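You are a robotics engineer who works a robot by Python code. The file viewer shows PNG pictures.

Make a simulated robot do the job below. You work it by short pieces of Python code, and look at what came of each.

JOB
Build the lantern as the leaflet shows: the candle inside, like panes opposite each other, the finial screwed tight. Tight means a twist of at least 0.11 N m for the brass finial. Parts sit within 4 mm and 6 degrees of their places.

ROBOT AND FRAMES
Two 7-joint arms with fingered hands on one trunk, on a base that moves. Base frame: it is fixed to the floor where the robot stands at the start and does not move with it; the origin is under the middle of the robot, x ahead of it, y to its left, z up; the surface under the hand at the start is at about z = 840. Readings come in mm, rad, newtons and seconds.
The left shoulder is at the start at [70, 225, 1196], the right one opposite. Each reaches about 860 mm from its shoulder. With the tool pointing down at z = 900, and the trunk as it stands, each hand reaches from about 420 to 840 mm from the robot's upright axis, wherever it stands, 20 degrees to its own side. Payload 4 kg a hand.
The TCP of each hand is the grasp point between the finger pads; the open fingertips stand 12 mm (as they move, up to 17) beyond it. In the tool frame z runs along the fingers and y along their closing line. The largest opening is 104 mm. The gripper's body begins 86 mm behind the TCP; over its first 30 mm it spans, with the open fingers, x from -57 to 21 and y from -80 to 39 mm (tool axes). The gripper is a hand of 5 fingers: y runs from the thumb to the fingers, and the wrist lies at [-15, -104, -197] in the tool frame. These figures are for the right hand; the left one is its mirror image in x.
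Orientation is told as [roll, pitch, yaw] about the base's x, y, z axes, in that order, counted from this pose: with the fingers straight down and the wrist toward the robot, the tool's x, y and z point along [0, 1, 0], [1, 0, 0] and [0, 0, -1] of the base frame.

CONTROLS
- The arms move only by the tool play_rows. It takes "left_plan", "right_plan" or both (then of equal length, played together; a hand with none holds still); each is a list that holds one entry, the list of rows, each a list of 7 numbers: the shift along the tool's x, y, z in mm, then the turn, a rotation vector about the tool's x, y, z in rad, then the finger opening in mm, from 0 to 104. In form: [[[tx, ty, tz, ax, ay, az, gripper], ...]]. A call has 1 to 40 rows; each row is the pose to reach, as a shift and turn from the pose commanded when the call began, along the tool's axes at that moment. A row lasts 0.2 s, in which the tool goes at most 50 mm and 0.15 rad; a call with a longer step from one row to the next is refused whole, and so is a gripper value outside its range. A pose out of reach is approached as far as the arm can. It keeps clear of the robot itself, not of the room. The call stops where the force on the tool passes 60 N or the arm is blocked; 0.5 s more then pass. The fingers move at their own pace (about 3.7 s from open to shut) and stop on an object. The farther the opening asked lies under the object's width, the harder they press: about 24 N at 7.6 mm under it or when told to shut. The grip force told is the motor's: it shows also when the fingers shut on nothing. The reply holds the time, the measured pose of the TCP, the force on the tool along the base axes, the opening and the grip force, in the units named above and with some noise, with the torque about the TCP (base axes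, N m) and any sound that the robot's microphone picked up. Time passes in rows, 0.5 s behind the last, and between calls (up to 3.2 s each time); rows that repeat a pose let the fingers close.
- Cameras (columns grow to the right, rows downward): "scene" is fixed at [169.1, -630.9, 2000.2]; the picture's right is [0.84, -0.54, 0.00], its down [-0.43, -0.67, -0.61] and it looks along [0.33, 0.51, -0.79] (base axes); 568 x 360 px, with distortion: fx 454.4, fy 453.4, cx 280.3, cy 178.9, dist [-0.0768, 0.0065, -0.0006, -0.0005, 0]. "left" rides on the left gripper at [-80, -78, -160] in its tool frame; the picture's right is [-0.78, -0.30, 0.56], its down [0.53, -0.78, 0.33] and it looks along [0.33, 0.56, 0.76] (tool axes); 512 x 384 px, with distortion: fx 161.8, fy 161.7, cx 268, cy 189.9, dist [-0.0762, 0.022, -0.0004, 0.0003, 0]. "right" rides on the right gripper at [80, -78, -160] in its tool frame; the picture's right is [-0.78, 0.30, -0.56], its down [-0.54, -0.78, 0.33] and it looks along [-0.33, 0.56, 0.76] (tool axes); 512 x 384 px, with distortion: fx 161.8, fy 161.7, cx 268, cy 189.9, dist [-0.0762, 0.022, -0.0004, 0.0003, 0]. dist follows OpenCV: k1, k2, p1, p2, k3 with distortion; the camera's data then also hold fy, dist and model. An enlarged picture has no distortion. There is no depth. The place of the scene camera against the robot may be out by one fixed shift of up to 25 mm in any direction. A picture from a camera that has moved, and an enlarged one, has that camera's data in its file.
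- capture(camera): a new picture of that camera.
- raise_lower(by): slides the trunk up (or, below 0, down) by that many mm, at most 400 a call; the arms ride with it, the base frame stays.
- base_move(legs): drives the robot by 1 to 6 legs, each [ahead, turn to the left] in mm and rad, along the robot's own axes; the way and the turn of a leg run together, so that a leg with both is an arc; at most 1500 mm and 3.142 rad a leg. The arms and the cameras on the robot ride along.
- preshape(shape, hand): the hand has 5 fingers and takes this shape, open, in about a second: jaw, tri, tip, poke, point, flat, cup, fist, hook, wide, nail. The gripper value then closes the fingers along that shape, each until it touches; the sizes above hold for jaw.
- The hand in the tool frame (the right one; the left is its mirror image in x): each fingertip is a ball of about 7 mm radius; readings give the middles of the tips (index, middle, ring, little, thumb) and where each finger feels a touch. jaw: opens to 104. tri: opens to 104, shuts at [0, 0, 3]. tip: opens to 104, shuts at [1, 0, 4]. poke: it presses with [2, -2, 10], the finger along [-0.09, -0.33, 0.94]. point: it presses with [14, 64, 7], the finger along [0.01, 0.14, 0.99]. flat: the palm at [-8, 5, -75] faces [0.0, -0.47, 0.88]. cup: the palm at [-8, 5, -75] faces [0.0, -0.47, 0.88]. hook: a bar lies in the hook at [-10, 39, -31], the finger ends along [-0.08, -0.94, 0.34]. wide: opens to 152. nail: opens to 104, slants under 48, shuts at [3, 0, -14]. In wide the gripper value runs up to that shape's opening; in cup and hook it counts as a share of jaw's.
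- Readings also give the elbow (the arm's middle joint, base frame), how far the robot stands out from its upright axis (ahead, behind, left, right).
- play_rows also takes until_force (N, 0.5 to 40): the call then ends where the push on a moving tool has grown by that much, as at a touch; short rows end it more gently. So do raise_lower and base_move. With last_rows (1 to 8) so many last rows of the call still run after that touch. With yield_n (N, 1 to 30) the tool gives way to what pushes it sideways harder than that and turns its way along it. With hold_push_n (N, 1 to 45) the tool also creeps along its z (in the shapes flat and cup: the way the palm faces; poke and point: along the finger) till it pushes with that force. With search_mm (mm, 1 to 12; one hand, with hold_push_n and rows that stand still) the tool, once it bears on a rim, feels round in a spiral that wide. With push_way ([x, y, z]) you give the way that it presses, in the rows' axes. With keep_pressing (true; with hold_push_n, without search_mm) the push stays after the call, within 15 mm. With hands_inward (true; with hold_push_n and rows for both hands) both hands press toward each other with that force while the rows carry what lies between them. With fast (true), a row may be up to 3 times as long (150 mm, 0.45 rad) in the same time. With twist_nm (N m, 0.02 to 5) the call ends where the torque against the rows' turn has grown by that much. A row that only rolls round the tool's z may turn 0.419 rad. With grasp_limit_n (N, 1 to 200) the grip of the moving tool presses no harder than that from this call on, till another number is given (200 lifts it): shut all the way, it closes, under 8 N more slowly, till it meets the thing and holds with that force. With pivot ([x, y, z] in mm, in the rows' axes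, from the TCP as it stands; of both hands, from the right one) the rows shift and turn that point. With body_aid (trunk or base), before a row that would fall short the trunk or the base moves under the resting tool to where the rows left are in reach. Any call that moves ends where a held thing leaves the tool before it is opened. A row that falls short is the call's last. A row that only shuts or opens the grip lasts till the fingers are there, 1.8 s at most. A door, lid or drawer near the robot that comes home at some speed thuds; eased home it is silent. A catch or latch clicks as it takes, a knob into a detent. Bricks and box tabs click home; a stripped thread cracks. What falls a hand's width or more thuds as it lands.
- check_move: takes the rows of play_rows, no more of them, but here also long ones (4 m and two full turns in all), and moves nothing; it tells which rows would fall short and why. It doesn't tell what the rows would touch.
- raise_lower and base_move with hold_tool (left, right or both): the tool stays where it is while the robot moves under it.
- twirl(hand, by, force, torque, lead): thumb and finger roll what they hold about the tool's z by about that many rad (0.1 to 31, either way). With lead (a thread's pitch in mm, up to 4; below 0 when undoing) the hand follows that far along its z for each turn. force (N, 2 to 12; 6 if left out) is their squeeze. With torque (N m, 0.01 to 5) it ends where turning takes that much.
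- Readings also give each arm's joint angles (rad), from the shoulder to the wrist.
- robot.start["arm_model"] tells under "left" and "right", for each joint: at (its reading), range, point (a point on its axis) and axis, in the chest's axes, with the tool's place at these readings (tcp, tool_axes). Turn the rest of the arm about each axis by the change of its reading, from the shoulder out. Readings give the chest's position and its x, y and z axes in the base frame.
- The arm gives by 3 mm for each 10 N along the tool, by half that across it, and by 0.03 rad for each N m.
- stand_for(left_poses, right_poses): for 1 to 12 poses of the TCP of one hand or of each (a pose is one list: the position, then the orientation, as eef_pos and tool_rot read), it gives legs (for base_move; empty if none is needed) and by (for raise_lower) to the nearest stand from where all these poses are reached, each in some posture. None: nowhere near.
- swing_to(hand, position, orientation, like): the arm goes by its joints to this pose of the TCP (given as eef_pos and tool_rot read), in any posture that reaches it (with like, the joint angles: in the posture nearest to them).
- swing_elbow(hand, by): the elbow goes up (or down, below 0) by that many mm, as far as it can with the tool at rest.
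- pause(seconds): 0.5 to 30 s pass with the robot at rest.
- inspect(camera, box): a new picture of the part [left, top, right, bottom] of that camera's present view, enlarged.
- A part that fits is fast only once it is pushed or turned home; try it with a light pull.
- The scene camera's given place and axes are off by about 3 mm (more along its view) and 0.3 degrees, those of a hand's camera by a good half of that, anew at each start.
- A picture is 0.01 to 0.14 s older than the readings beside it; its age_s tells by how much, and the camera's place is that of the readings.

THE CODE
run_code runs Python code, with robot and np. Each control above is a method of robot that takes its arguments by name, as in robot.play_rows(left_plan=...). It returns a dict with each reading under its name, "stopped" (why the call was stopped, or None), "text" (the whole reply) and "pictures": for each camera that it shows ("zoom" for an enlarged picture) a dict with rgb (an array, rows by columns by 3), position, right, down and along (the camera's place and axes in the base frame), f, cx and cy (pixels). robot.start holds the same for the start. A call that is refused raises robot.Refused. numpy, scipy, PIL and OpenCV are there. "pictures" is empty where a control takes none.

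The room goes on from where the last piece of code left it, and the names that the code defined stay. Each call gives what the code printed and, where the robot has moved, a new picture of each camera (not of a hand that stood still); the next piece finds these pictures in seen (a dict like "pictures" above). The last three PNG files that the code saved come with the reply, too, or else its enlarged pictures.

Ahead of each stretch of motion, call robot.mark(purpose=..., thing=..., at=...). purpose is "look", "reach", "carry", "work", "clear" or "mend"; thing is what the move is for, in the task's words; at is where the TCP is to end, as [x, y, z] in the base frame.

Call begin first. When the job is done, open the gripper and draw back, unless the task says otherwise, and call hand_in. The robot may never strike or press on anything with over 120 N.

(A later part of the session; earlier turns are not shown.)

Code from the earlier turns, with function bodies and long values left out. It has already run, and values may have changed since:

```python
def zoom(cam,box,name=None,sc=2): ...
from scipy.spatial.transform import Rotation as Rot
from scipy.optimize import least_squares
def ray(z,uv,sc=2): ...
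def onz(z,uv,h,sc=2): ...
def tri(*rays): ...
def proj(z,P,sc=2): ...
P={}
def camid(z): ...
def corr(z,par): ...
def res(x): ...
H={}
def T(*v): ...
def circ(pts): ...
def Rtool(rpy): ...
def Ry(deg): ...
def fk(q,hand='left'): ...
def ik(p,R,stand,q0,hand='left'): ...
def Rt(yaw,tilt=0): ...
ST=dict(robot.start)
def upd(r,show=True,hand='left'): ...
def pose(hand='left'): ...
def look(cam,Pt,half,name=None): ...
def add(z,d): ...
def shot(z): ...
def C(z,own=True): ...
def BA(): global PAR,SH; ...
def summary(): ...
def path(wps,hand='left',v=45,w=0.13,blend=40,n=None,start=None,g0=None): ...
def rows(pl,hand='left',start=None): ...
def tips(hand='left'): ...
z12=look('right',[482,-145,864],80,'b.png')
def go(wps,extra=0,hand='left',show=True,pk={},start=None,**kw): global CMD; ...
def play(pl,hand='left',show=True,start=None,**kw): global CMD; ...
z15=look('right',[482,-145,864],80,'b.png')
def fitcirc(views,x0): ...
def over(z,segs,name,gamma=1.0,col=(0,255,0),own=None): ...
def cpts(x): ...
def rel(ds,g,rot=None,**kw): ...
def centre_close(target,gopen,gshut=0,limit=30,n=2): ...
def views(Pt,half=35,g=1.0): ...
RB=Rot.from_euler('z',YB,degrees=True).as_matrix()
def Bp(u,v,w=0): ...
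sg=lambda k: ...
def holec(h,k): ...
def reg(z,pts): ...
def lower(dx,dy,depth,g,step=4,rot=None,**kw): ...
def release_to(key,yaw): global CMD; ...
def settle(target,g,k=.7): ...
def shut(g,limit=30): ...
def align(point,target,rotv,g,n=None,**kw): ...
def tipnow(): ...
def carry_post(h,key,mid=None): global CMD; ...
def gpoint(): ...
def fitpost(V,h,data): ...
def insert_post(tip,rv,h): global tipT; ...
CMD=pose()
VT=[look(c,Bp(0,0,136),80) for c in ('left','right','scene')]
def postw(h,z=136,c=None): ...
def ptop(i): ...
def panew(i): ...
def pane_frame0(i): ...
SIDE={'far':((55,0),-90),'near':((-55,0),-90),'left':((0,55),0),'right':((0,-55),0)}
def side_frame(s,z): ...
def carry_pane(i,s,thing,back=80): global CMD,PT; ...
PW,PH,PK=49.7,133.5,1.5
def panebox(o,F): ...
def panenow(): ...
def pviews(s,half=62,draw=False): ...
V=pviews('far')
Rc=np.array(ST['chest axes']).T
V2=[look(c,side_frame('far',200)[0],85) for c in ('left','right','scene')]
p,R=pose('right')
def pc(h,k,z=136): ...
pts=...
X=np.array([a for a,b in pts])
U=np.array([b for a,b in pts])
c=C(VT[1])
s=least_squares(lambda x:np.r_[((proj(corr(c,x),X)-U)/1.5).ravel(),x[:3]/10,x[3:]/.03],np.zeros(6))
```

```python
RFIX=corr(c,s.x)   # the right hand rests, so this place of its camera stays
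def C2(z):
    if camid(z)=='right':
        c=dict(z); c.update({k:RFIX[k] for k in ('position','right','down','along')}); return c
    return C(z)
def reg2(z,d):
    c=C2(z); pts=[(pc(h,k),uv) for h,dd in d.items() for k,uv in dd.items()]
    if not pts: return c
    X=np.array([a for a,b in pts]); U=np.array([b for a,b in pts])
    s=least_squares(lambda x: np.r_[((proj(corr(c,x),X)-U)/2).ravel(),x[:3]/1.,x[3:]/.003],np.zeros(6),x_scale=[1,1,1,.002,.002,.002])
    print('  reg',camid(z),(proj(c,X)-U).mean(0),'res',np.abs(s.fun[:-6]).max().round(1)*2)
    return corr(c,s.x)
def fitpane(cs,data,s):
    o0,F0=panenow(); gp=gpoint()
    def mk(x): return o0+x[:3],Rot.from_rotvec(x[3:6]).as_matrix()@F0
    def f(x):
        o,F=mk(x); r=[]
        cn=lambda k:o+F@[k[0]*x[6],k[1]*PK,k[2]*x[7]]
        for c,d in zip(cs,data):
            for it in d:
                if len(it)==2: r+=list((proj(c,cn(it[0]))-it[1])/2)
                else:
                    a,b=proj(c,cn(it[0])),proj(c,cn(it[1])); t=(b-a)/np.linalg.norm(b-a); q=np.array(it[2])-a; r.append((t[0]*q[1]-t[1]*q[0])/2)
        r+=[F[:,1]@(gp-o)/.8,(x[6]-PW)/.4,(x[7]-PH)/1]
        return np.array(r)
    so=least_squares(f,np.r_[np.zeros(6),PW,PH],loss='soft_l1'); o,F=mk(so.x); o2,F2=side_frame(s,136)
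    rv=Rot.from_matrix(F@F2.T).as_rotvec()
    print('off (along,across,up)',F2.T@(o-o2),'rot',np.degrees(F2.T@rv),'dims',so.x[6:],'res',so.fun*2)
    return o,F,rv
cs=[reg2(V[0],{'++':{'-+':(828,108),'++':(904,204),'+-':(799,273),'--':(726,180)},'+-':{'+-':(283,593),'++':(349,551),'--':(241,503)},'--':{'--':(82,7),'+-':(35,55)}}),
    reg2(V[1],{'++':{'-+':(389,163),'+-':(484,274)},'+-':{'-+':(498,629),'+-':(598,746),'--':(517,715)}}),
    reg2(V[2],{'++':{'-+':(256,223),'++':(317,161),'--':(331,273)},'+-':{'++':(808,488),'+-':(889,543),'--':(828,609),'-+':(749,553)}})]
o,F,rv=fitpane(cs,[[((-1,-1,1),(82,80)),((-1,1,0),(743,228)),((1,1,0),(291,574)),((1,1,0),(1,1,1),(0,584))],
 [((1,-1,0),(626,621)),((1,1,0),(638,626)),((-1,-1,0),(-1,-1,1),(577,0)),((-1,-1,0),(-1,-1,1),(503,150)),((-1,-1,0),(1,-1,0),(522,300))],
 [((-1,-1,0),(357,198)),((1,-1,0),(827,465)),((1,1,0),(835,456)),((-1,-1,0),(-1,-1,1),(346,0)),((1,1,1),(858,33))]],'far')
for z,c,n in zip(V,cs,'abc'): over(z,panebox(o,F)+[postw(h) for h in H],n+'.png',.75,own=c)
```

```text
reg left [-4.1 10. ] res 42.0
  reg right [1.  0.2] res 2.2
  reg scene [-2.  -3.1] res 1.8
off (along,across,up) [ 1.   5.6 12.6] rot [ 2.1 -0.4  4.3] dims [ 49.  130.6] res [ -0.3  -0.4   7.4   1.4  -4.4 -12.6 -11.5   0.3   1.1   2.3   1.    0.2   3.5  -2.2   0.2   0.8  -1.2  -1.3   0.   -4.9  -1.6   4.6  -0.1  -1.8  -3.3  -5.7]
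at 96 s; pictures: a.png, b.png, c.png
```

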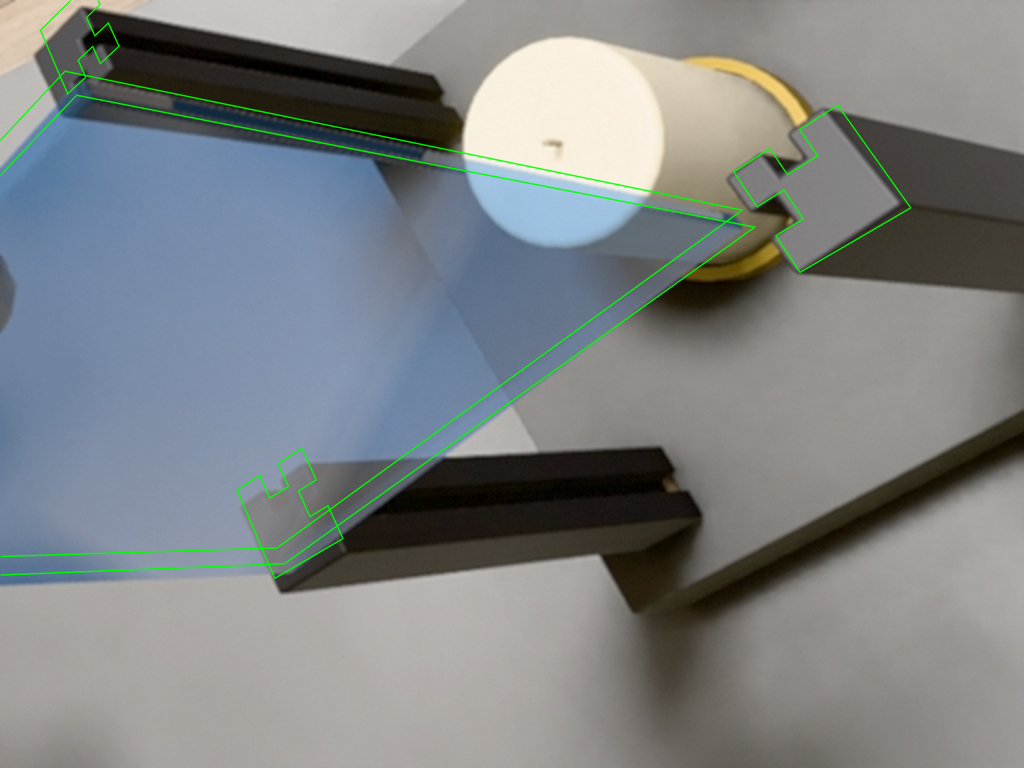

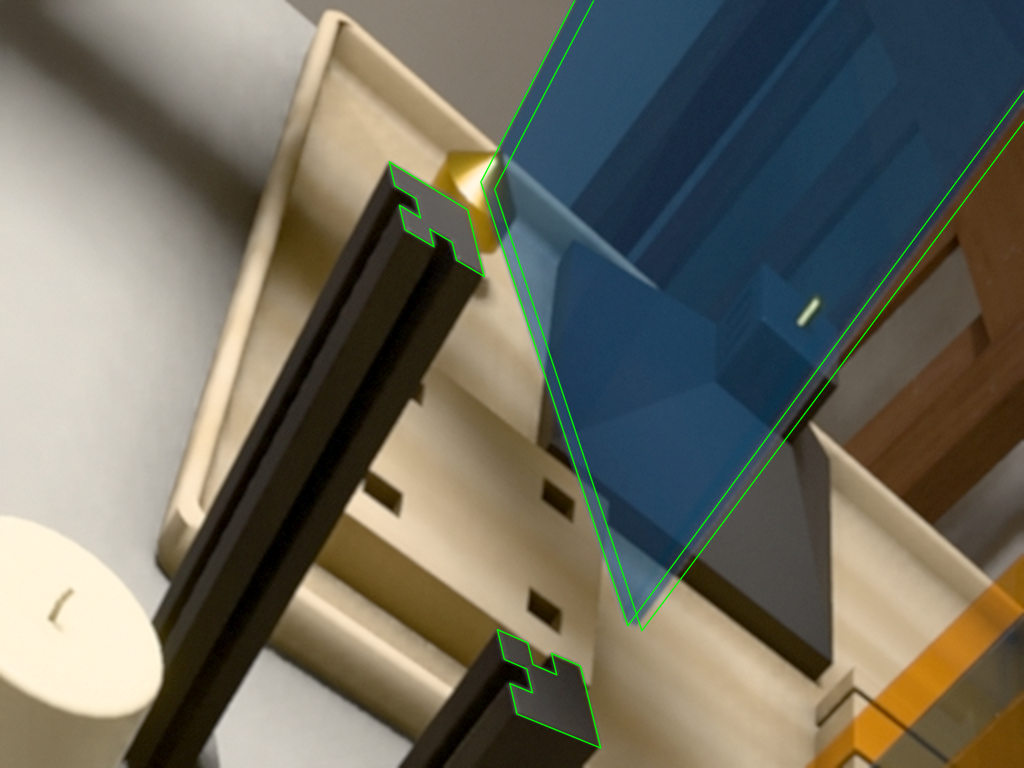

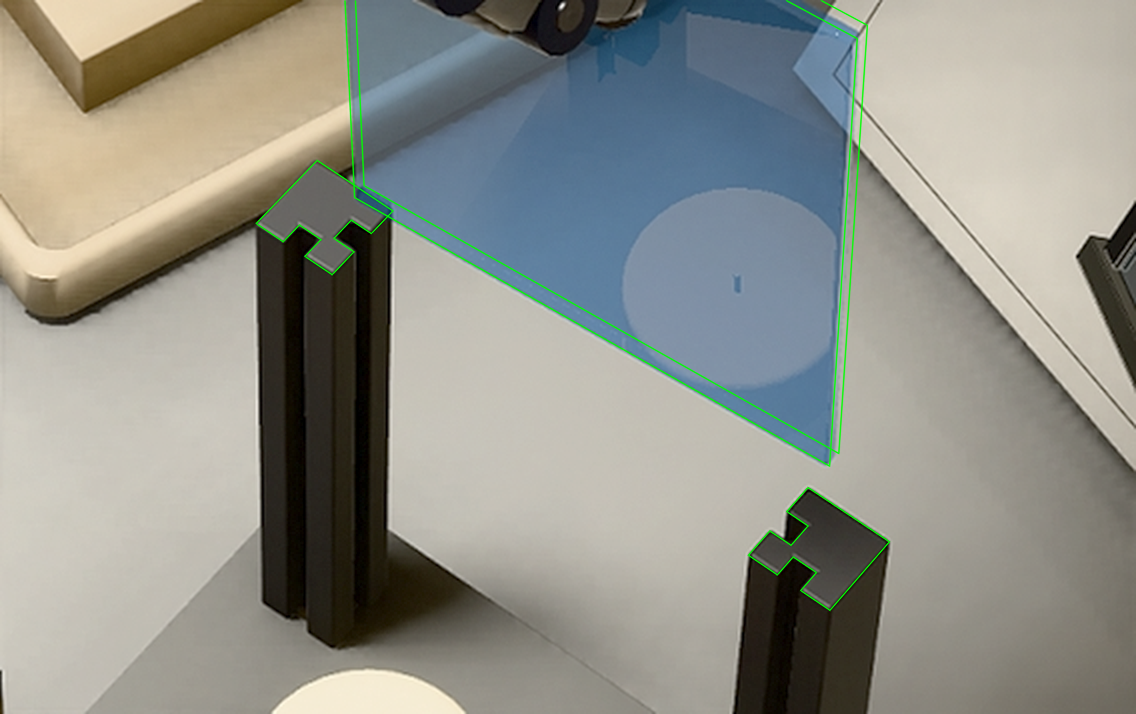

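```python
ALLC=np.array([pc(h,k) for h in H for k in H])
def reg2(z,U):
    c=C2(z)
    if not len(U): return c
    U=np.array(U,float); pr=proj(c,ALLC); X=ALLC[[np.argmin(np.linalg.norm(pr-u,axis=1)) for u in U]]
    s=least_squares(lambda x: np.r_[((proj(corr(c,x),X)-U)/2).ravel(),x[:3]/1.,x[3:]/.003],np.zeros(6),x_scale=[1,1,1,.002,.002,.002])
    print('  reg',camid(z),(proj(c,X)-U).mean(0),'res',np.abs(s.fun[:-6]).max().round(1)*2)
    return corr(c,s.x)
cs[0]=reg2(V[0],[(828,108),(904,204),(799,273),(726,180),(283,593),(349,551),(241,503),(82,7),(35,55)])
o,F,rv=fitpane(cs,[[((-1,-1,1),(82,80)),((-1,1,0),(745,228)),((1,1,0),(291,574)),((1,1,0),(1,1,1),(0,584)),((-1,1,0),(1,1,0),(512,404)),((-1,-1,0),(-1,-1,1),(560,177)),((-1,-1,1),(1,-1,1),(0,168))],
 [((1,-1,0),(626,621)),((1,1,0),(638,626)),((-1,-1,0),(-1,-1,1),(577,0)),((-1,-1,0),(-1,-1,1),(503,150)),((-1,-1,0),(1,-1,0),(522,300))],
 [((-1,-1,0),(357,198)),((1,-1,0),(827,465)),((1,1,0),(835,456)),((-1,-1,0),(-1,-1,1),(346,0))]],'far')
for z,c,n in zip(V,cs,'abc'): over(z,panebox(o,F)+[postw(h) for h in H],n+'.png',.75,own=c)
```

```text
reg left [-2.  -2.5] res 4.4
off (along,across,up) [ 1.3  5.1 13. ] rot [ 2.3 -0.5  3.8] dims [ 49.3 132.1] res [-0.6 -0.5  1.1  2.9 -2.2 -0.7  2.1  1.7  1.5  0.3 -0.9 -0.3  1.2 -0.3  1.4  4.1 -1.4 -0.4 -0.3 -1.   2.3  0.3 -1.3  0.1  0.3 -1.8 -2.8]
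at 96 s; pictures: a.png, b.png, c.png
```

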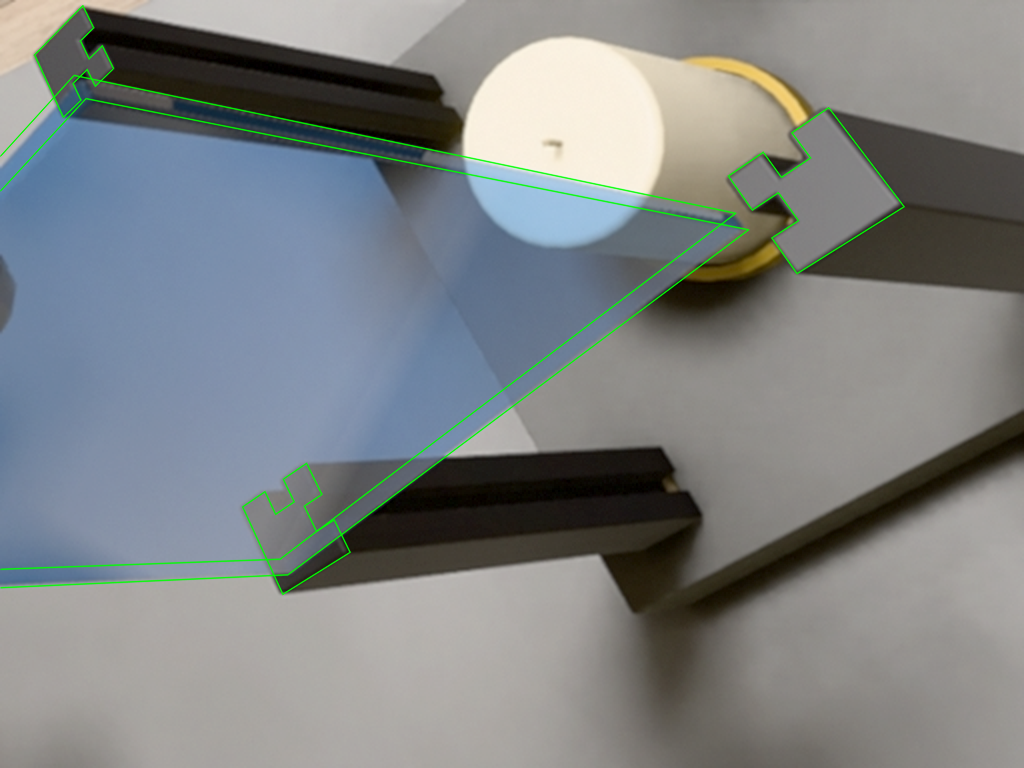

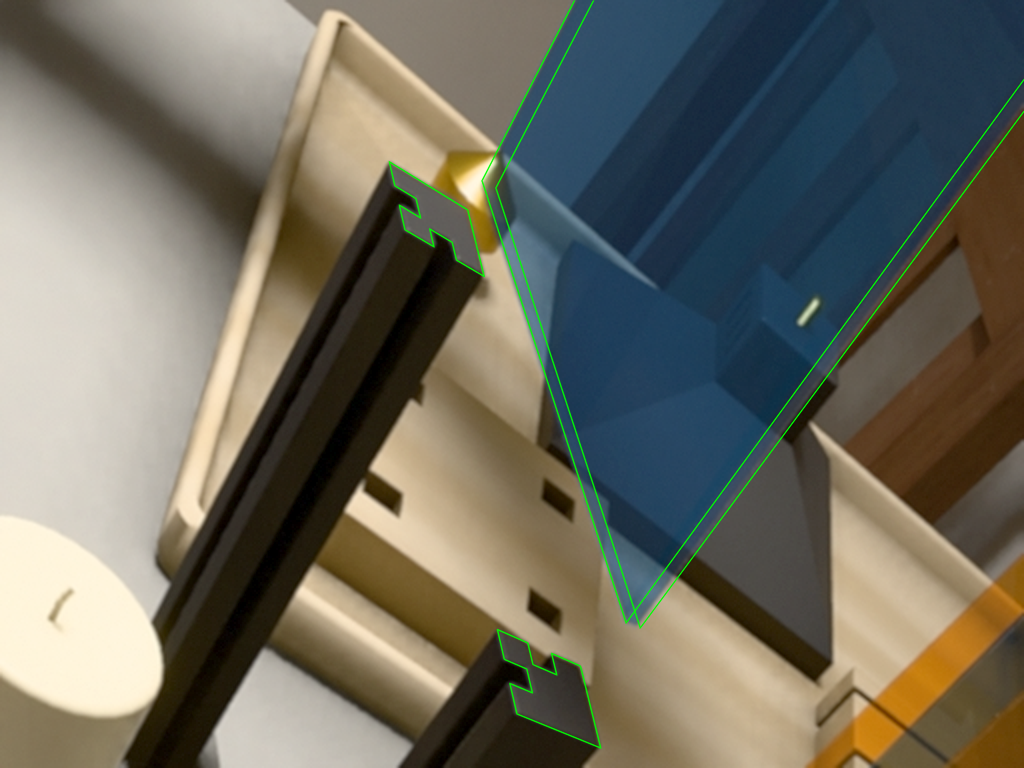

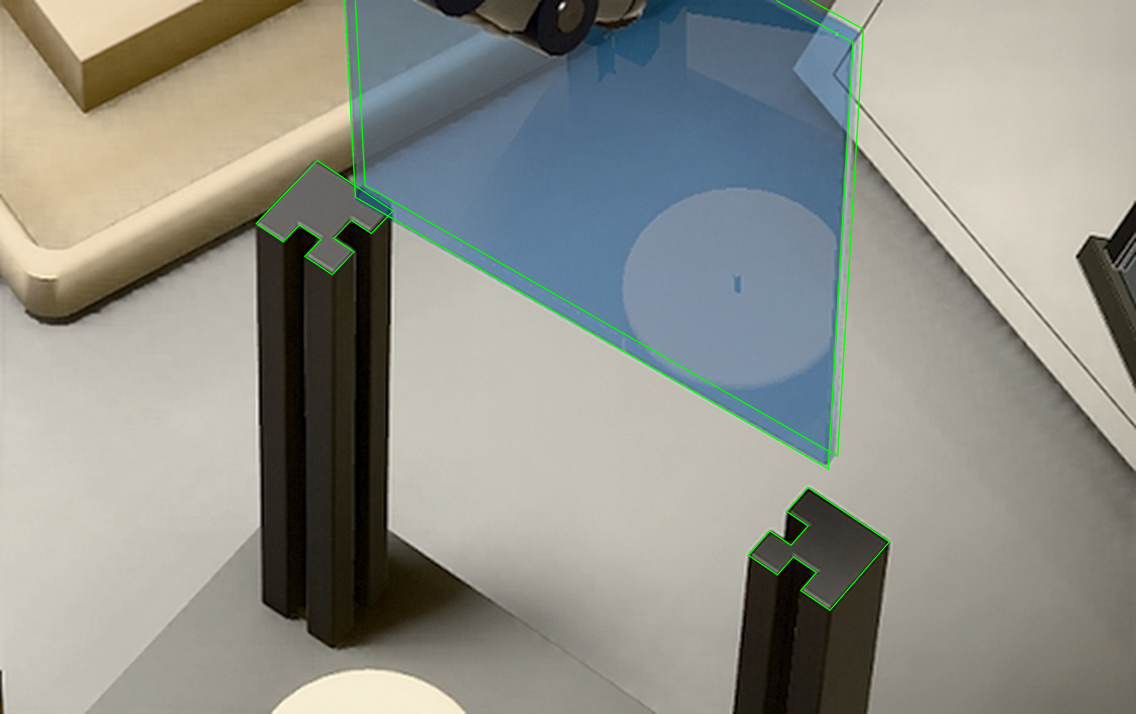

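```python
PW,PH=49.3,132.3
def setPT(o,F):
    global PT
    p,R=pose(); PT=(R.T@(o-p),R.T@F)
def perr(s):
    o,F=panenow(); o2,F2=side_frame(s,136); rv=Rot.from_matrix(F@F2.T).as_rotvec()
    print('pane off',F2.T@(o-o2),'rot',np.degrees(F2.T@rv)); return o-o2,rv
setPT(o,F)
o2=side_frame('far',140)[0]
align(o,o2+(o-o2)*[.1,.1,0],-rv,0,n=3); e,r_=perr('far')
def pviews(s,half=62,draw=False,z=142):
    V=[look(c,side_frame(s,z)[0],half) for c in ('left','right','scene')]
    for z,n in zip(V,'abc'): over(z,panebox(*panenow())+[postw(h) for h in H] if draw else [],n+'.png',.75,own=C2(z))
    return V
V=pviews('far',draw=True)
```

```text
t 96.5 stop None | pos [532.9, -125.3, 1128.1] rot [  19.4   -0.7 -165. ] F [0.7, 0.0, -1.7] M [0.03, -0.02, 0.01] gap 0.1 grip 14.2
    left_touch: [[-9.2, 0.5, 3.7], [9.0, 0.8, 3.4], -, -, [-0.3, -1.3, 2.8]]
    left joints allow a turn about the tool's z of: [1.396, -5.061]
    err [-0.2 -0.8  0.9] [-0.  0.  0.]
point err [-1.  -0.8  0.4]
pane off [ 0.5 -0.6  4.4] rot [-0.1  0.1 -0.5]
at 97 s; pictures: scene, left, a.png, b.png, c.png
```

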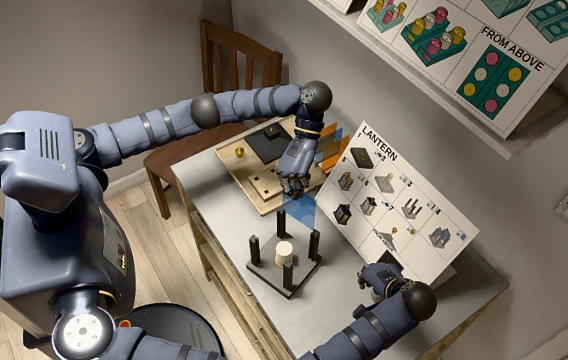

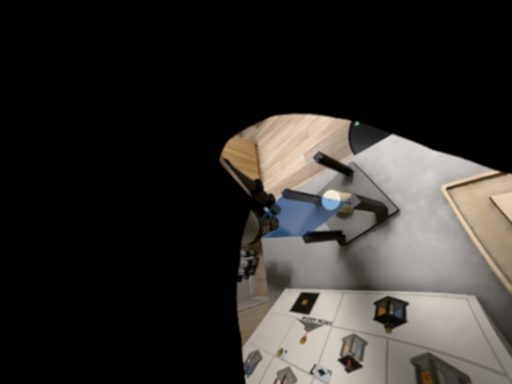

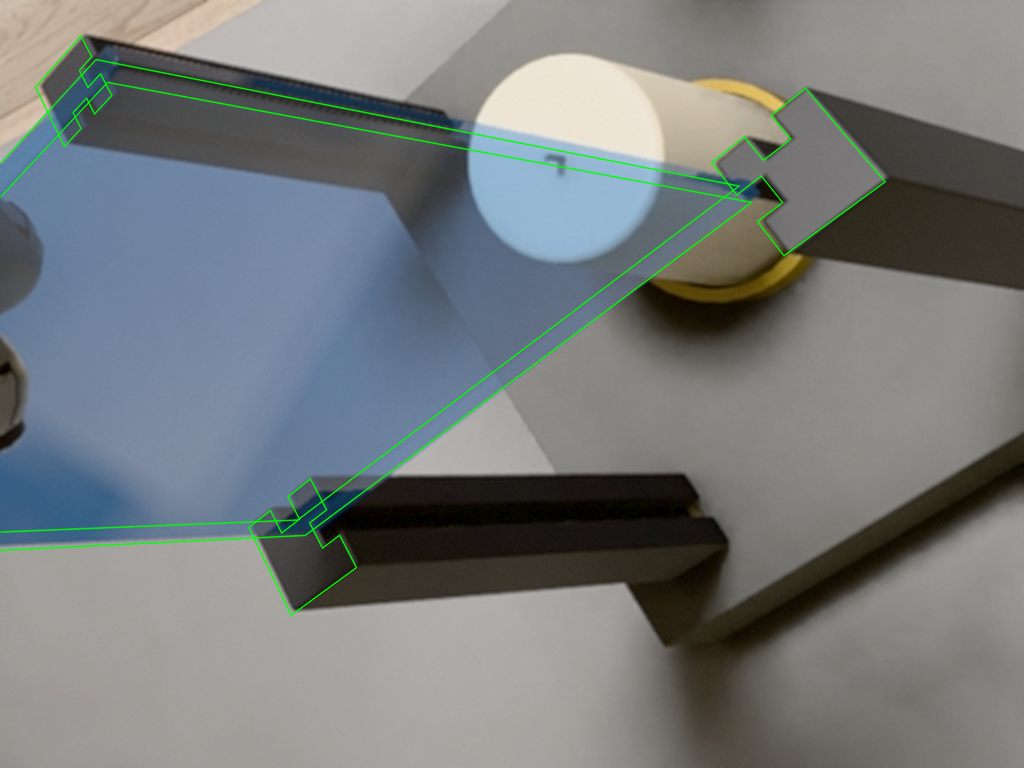

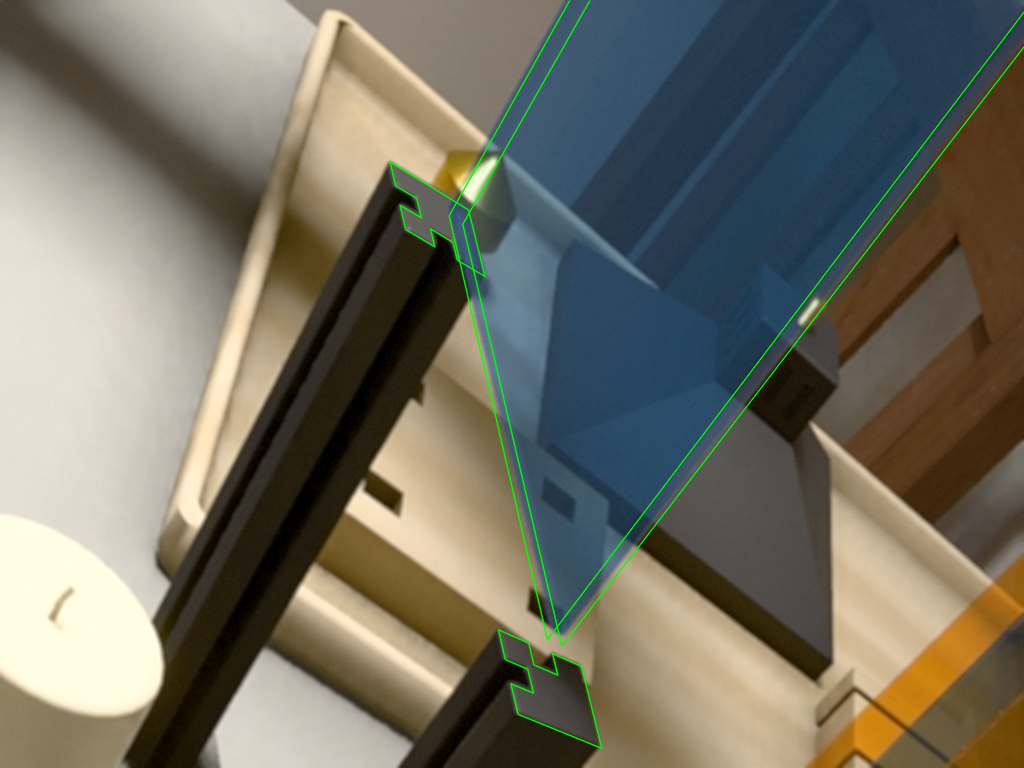

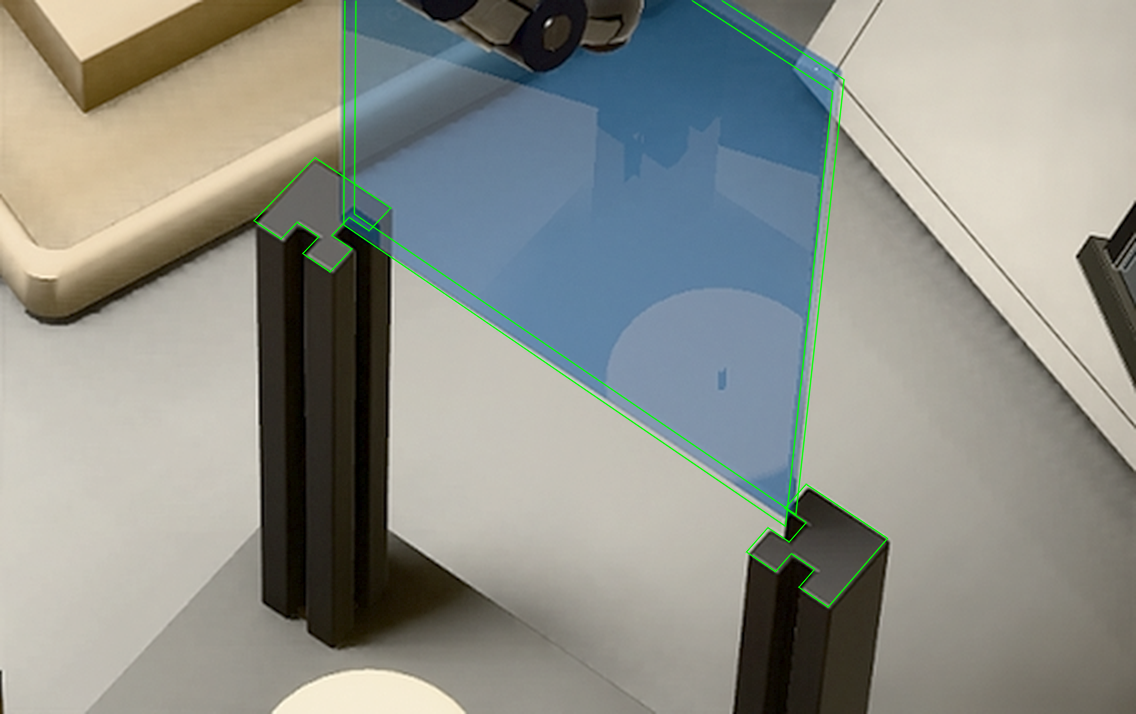

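```python
print(ST['left_fingertips'])
for z,n in zip(V,'abc'): over(z,[],n+'.png',.7)
```

```text
[[-9.2, 7.2, 4.1], [9.3, 6.7, 4.4], [24.8, -4.0, -64.1], [36.6, -6.7, -70.1], [0.2, -6.6, 3.1]]
at 97 s; pictures: a.png, b.png, c.png
```

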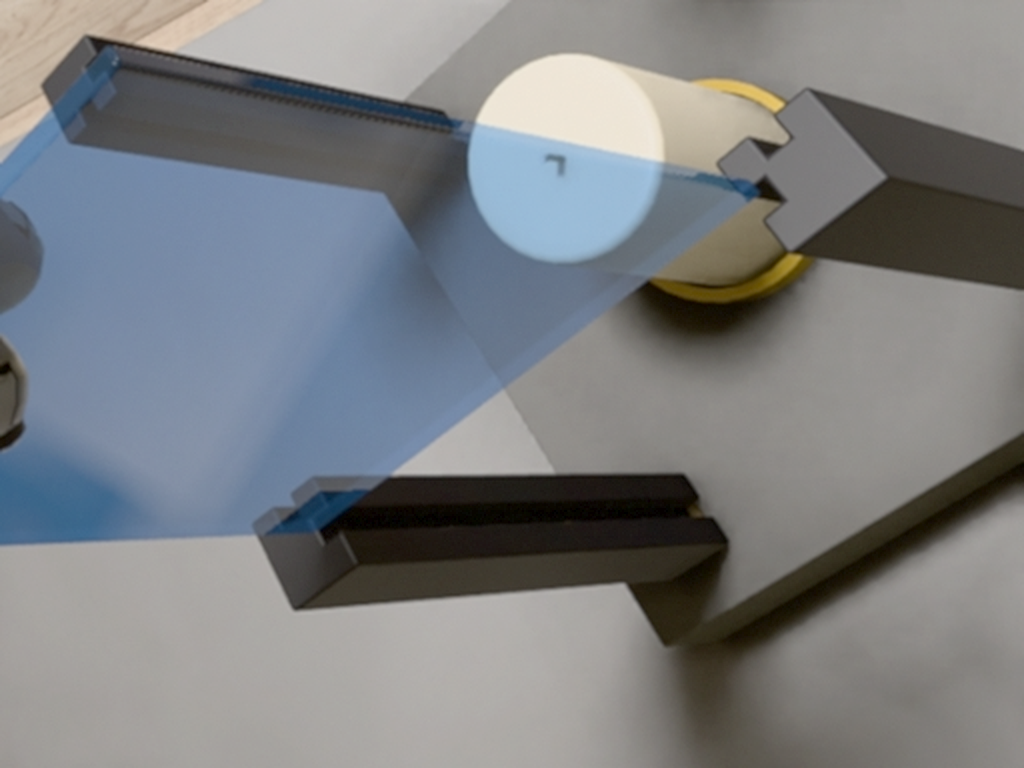

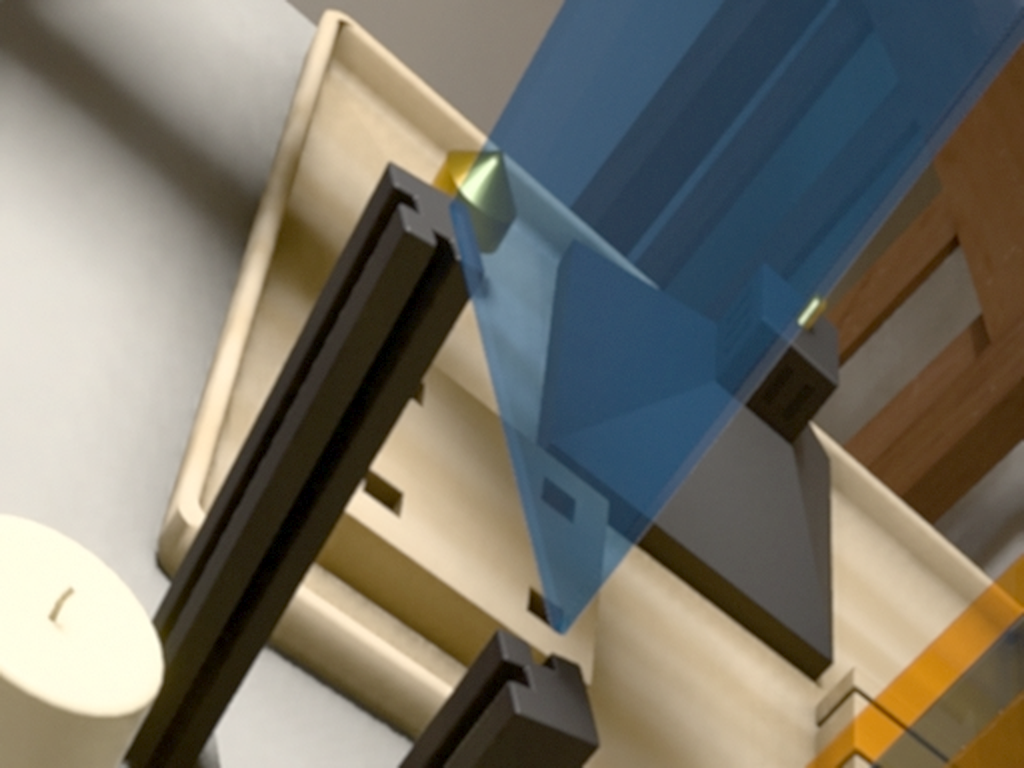

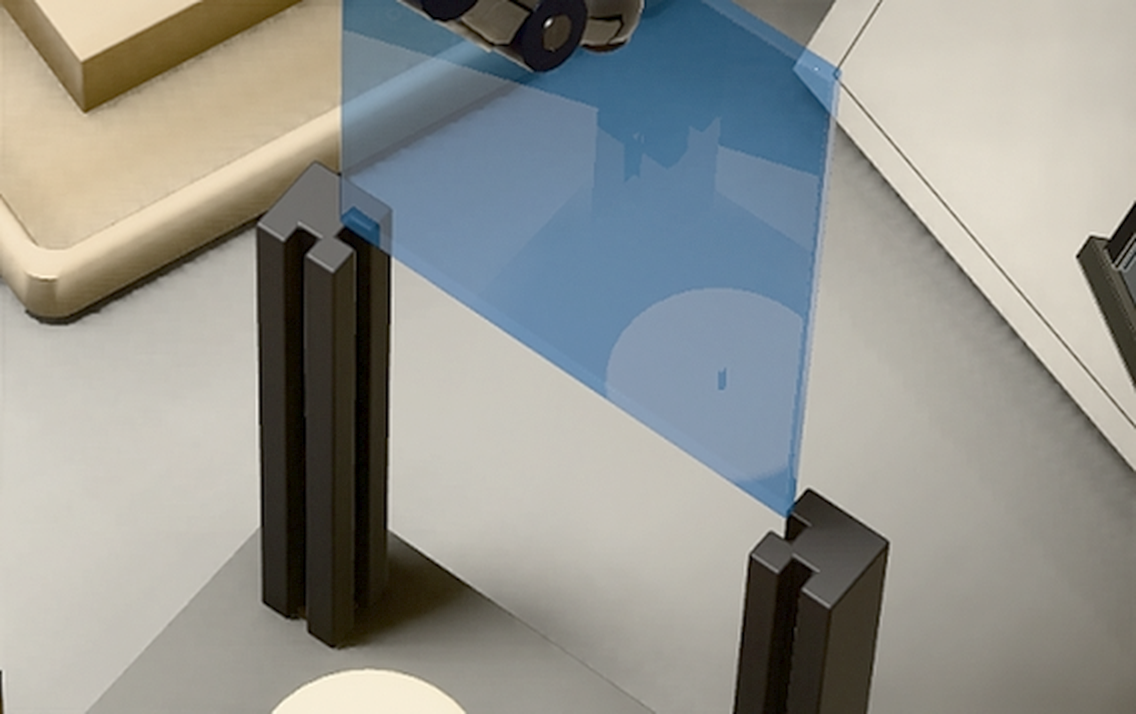

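```python
SREG=[(256,223),(317,161),(331,273),(808,488),(889,543),(828,609),(749,553)]
cs=[reg2(V[0],[(808,87),(888,178),(789,253),(716,165),(296,610),(359,564),(252,525),(86,34),(41,86)]),reg2(V[1],[(389,163),(484,274),(498,629),(598,746),(517,715)]),reg2(V[2],SREG)]
SFIX=cs[2]
def C2(z):
    fx={'right':RFIX,'scene':SFIX}.get(camid(z))
    if fx is None: return C(z)
    c=dict(z); c.update({k:fx[k] for k in ('position','right','down','along')}); return c
o,F,rv=fitpane(cs,[[((-1,-1,1),(107,45)),((-1,1,0),(760,194)),((1,1,0),(315,532)),((1,1,0),(1,1,1),(0,545)),((-1,1,0),(1,1,0),(503,389)),((-1,-1,0),(-1,-1,1),(660,164)),((-1,-1,1),(1,-1,1),(0,165))],
 [((1,-1,0),(551,629)),((1,1,0),(563,635)),((-1,-1,0),(-1,-1,1),(564,0)),((-1,-1,0),(450,205)),((-1,-1,0),(1,-1,0),(499,412))],
 [((-1,-1,0),(342,219)),((1,-1,0),(786,517)),((1,1,0),(795,507)),((-1,-1,0),(-1,-1,1),(341,0)),((1,1,1),(842,70))]],'far')
setPT(o,F)
```

```text
reg left [-4.4  1.7] res 4.2
  reg right [1.  0.2] res 2.2
  reg scene [-2.  -3.1] res 1.8
off (along,across,up) [-0.9 -0.2  5.4] rot [-0.1 -0.  -0.2] dims [ 49.2 132.2] res [-0.2  1.5  0.5  1.  -1.9  0.5  1.5  0.2 -3.2 -0.6  0.7  0.1  3.1  0.6 -0.3 -0.1  0.8  0.5 -1.9  0.9 -2.8  1.3 -1.5 -0.3  0.5 -1.7  0.7 -0.7 -0.3 -0.2]
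at 97 s; pictures: none, as the robot has not moved
```

```python
def enter(s,k=.6,depth=14):
    e,r_=perr(s); d=-e[:2]*k; h=e[2]
    zs=[h*.4,h*.8,h+1,h+3,h+6,h+10,h+depth]
    r=rel([[*d,-z] for z in zs],0,until_force=1.8); perr(s); return r
enter('far')
V=pviews('far')
```

```text
pane off [-0.9 -0.2  5.4] rot [-0.1 -0.  -0.2]
t 98.3 stop None | pos [534.8, -123.7, 1108.9] rot [  19.4   -0.6 -165. ] F [-0.3, 0.4, -1.1] M [0.02, -0.02, -0.01] gap 0.1 grip 14.5
    left_touch: [[-9.6, 2.0, 4.3], [9.4, 0.3, 3.1], -, -, [0.4, -1.2, 2.8]]
    left joints allow a turn about the tool's z of: [1.396, -4.363]
    err [1.4 1.3 1.1] [-0.  -0.1  0. ]
pane off [ -1.8   2.4 -13.8] rot [ 0.  -0.  -0.2]
at 98 s; pictures: scene, left, a.png, b.png, c.png
```

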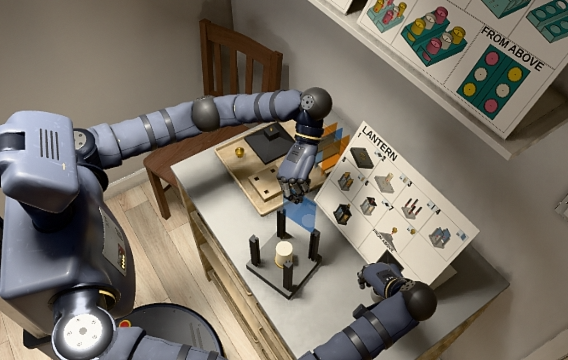

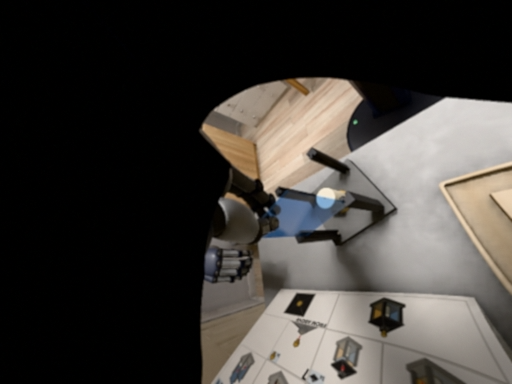

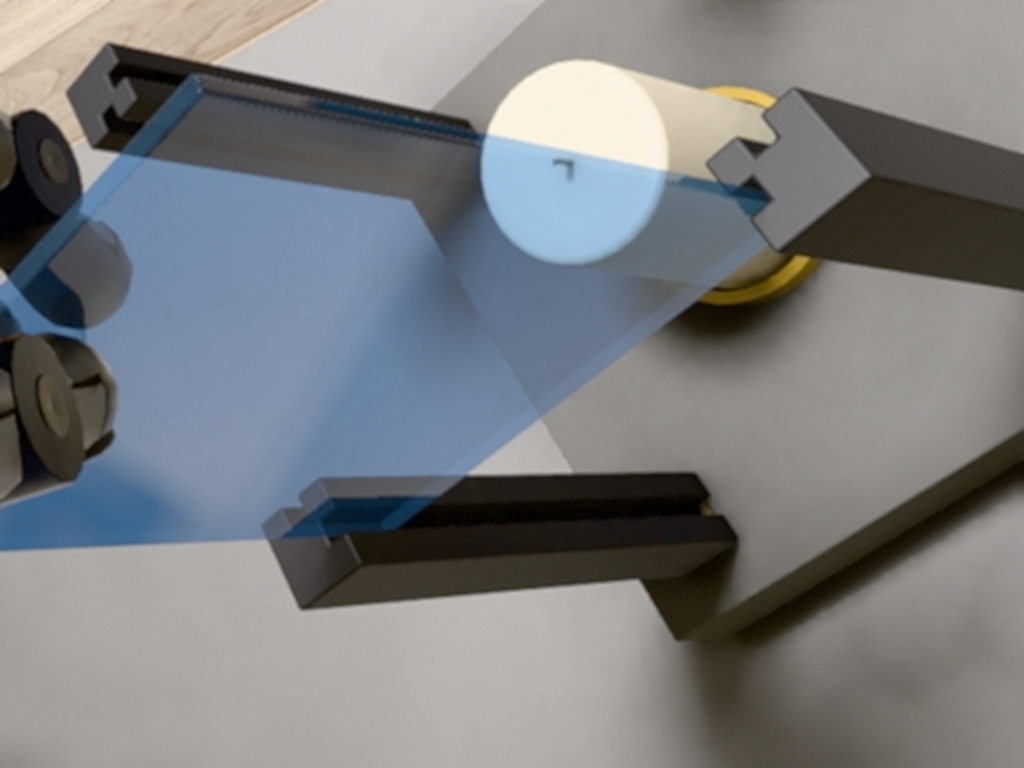

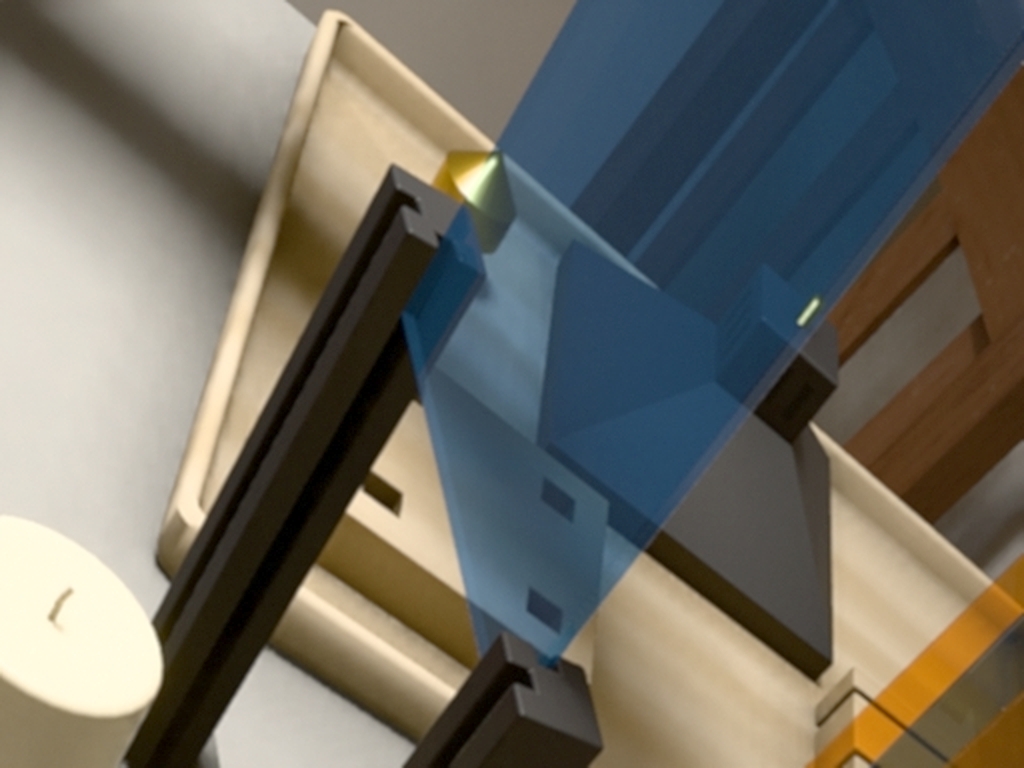

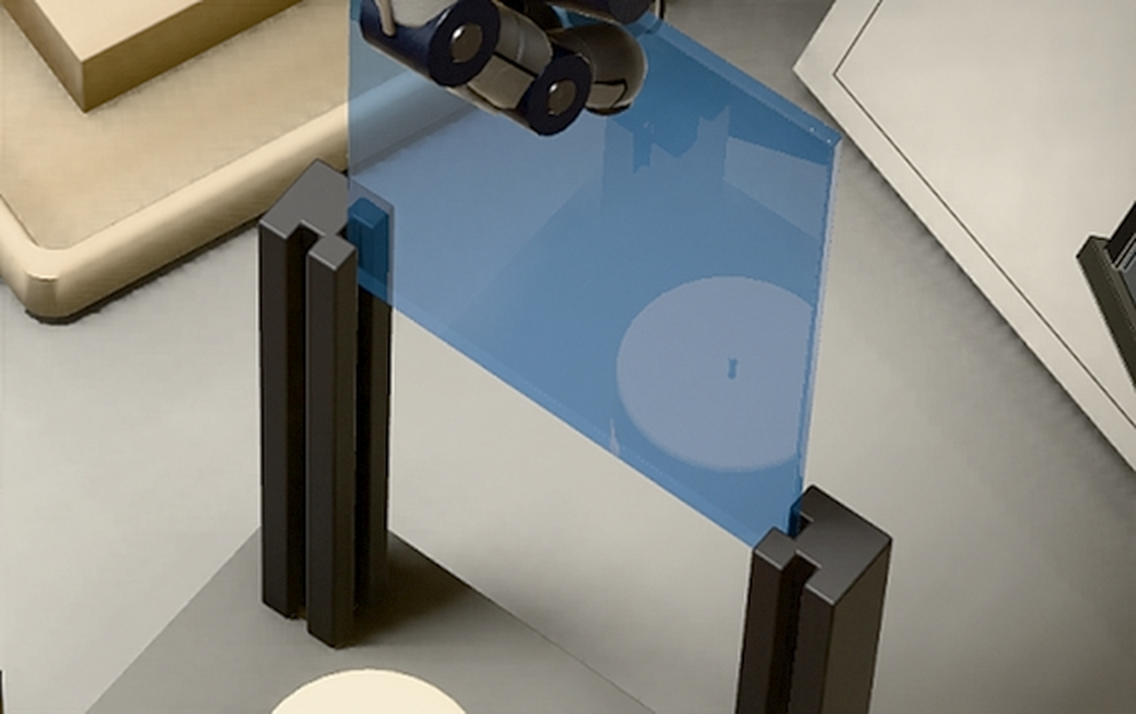

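```python
def slide(s,k=.55):
    e,r_=perr(s); d=-e[:2]*k; D=136+e[2]
    zs=list(np.linspace(0,D-3,int(np.ceil((D-3)/5))+1)[1:])+[D,D+2.5,D+5]
    r=rel([[*d,-z] for z in zs],0,until_force=3.5); perr(s); return r
slide('far')
V=pviews('far',85,True,70)
```

```text
pane off [ -1.8   2.4 -13.8] rot [ 0.  -0.  -0.2]
t 104.0 stop stopped in row 26 (left hand): the force on the tool changed by as much as was asked; the commanded pose now lies on the row's line, as far along as the tool got | pos [533.4, -127.9, 990.3] rot [  19.4   -0.6 -165. ] F [0.0, 0.2, 0.1] M [0.0, 0.0, -0.02] gap 0.1 grip 14.0
    left_touch: [[-9.3, 2.3, 3.9], [8.8, 0.9, 3.3], -, -, [-0.2, -1.4, 2.9]]
    left joints allow a turn about the tool's z of: [1.396, -4.363]
    stopped in row 26 (left hand): the force on the tool changed by as much as was asked; the commanded pose now lies on the row's line, as far along as the tool got
pane off [   1.8   -0.3 -132.4] rot [ 0.  -0.  -0.2]
at 104 s; pictures: scene, left, a.png, b.png, c.png
```

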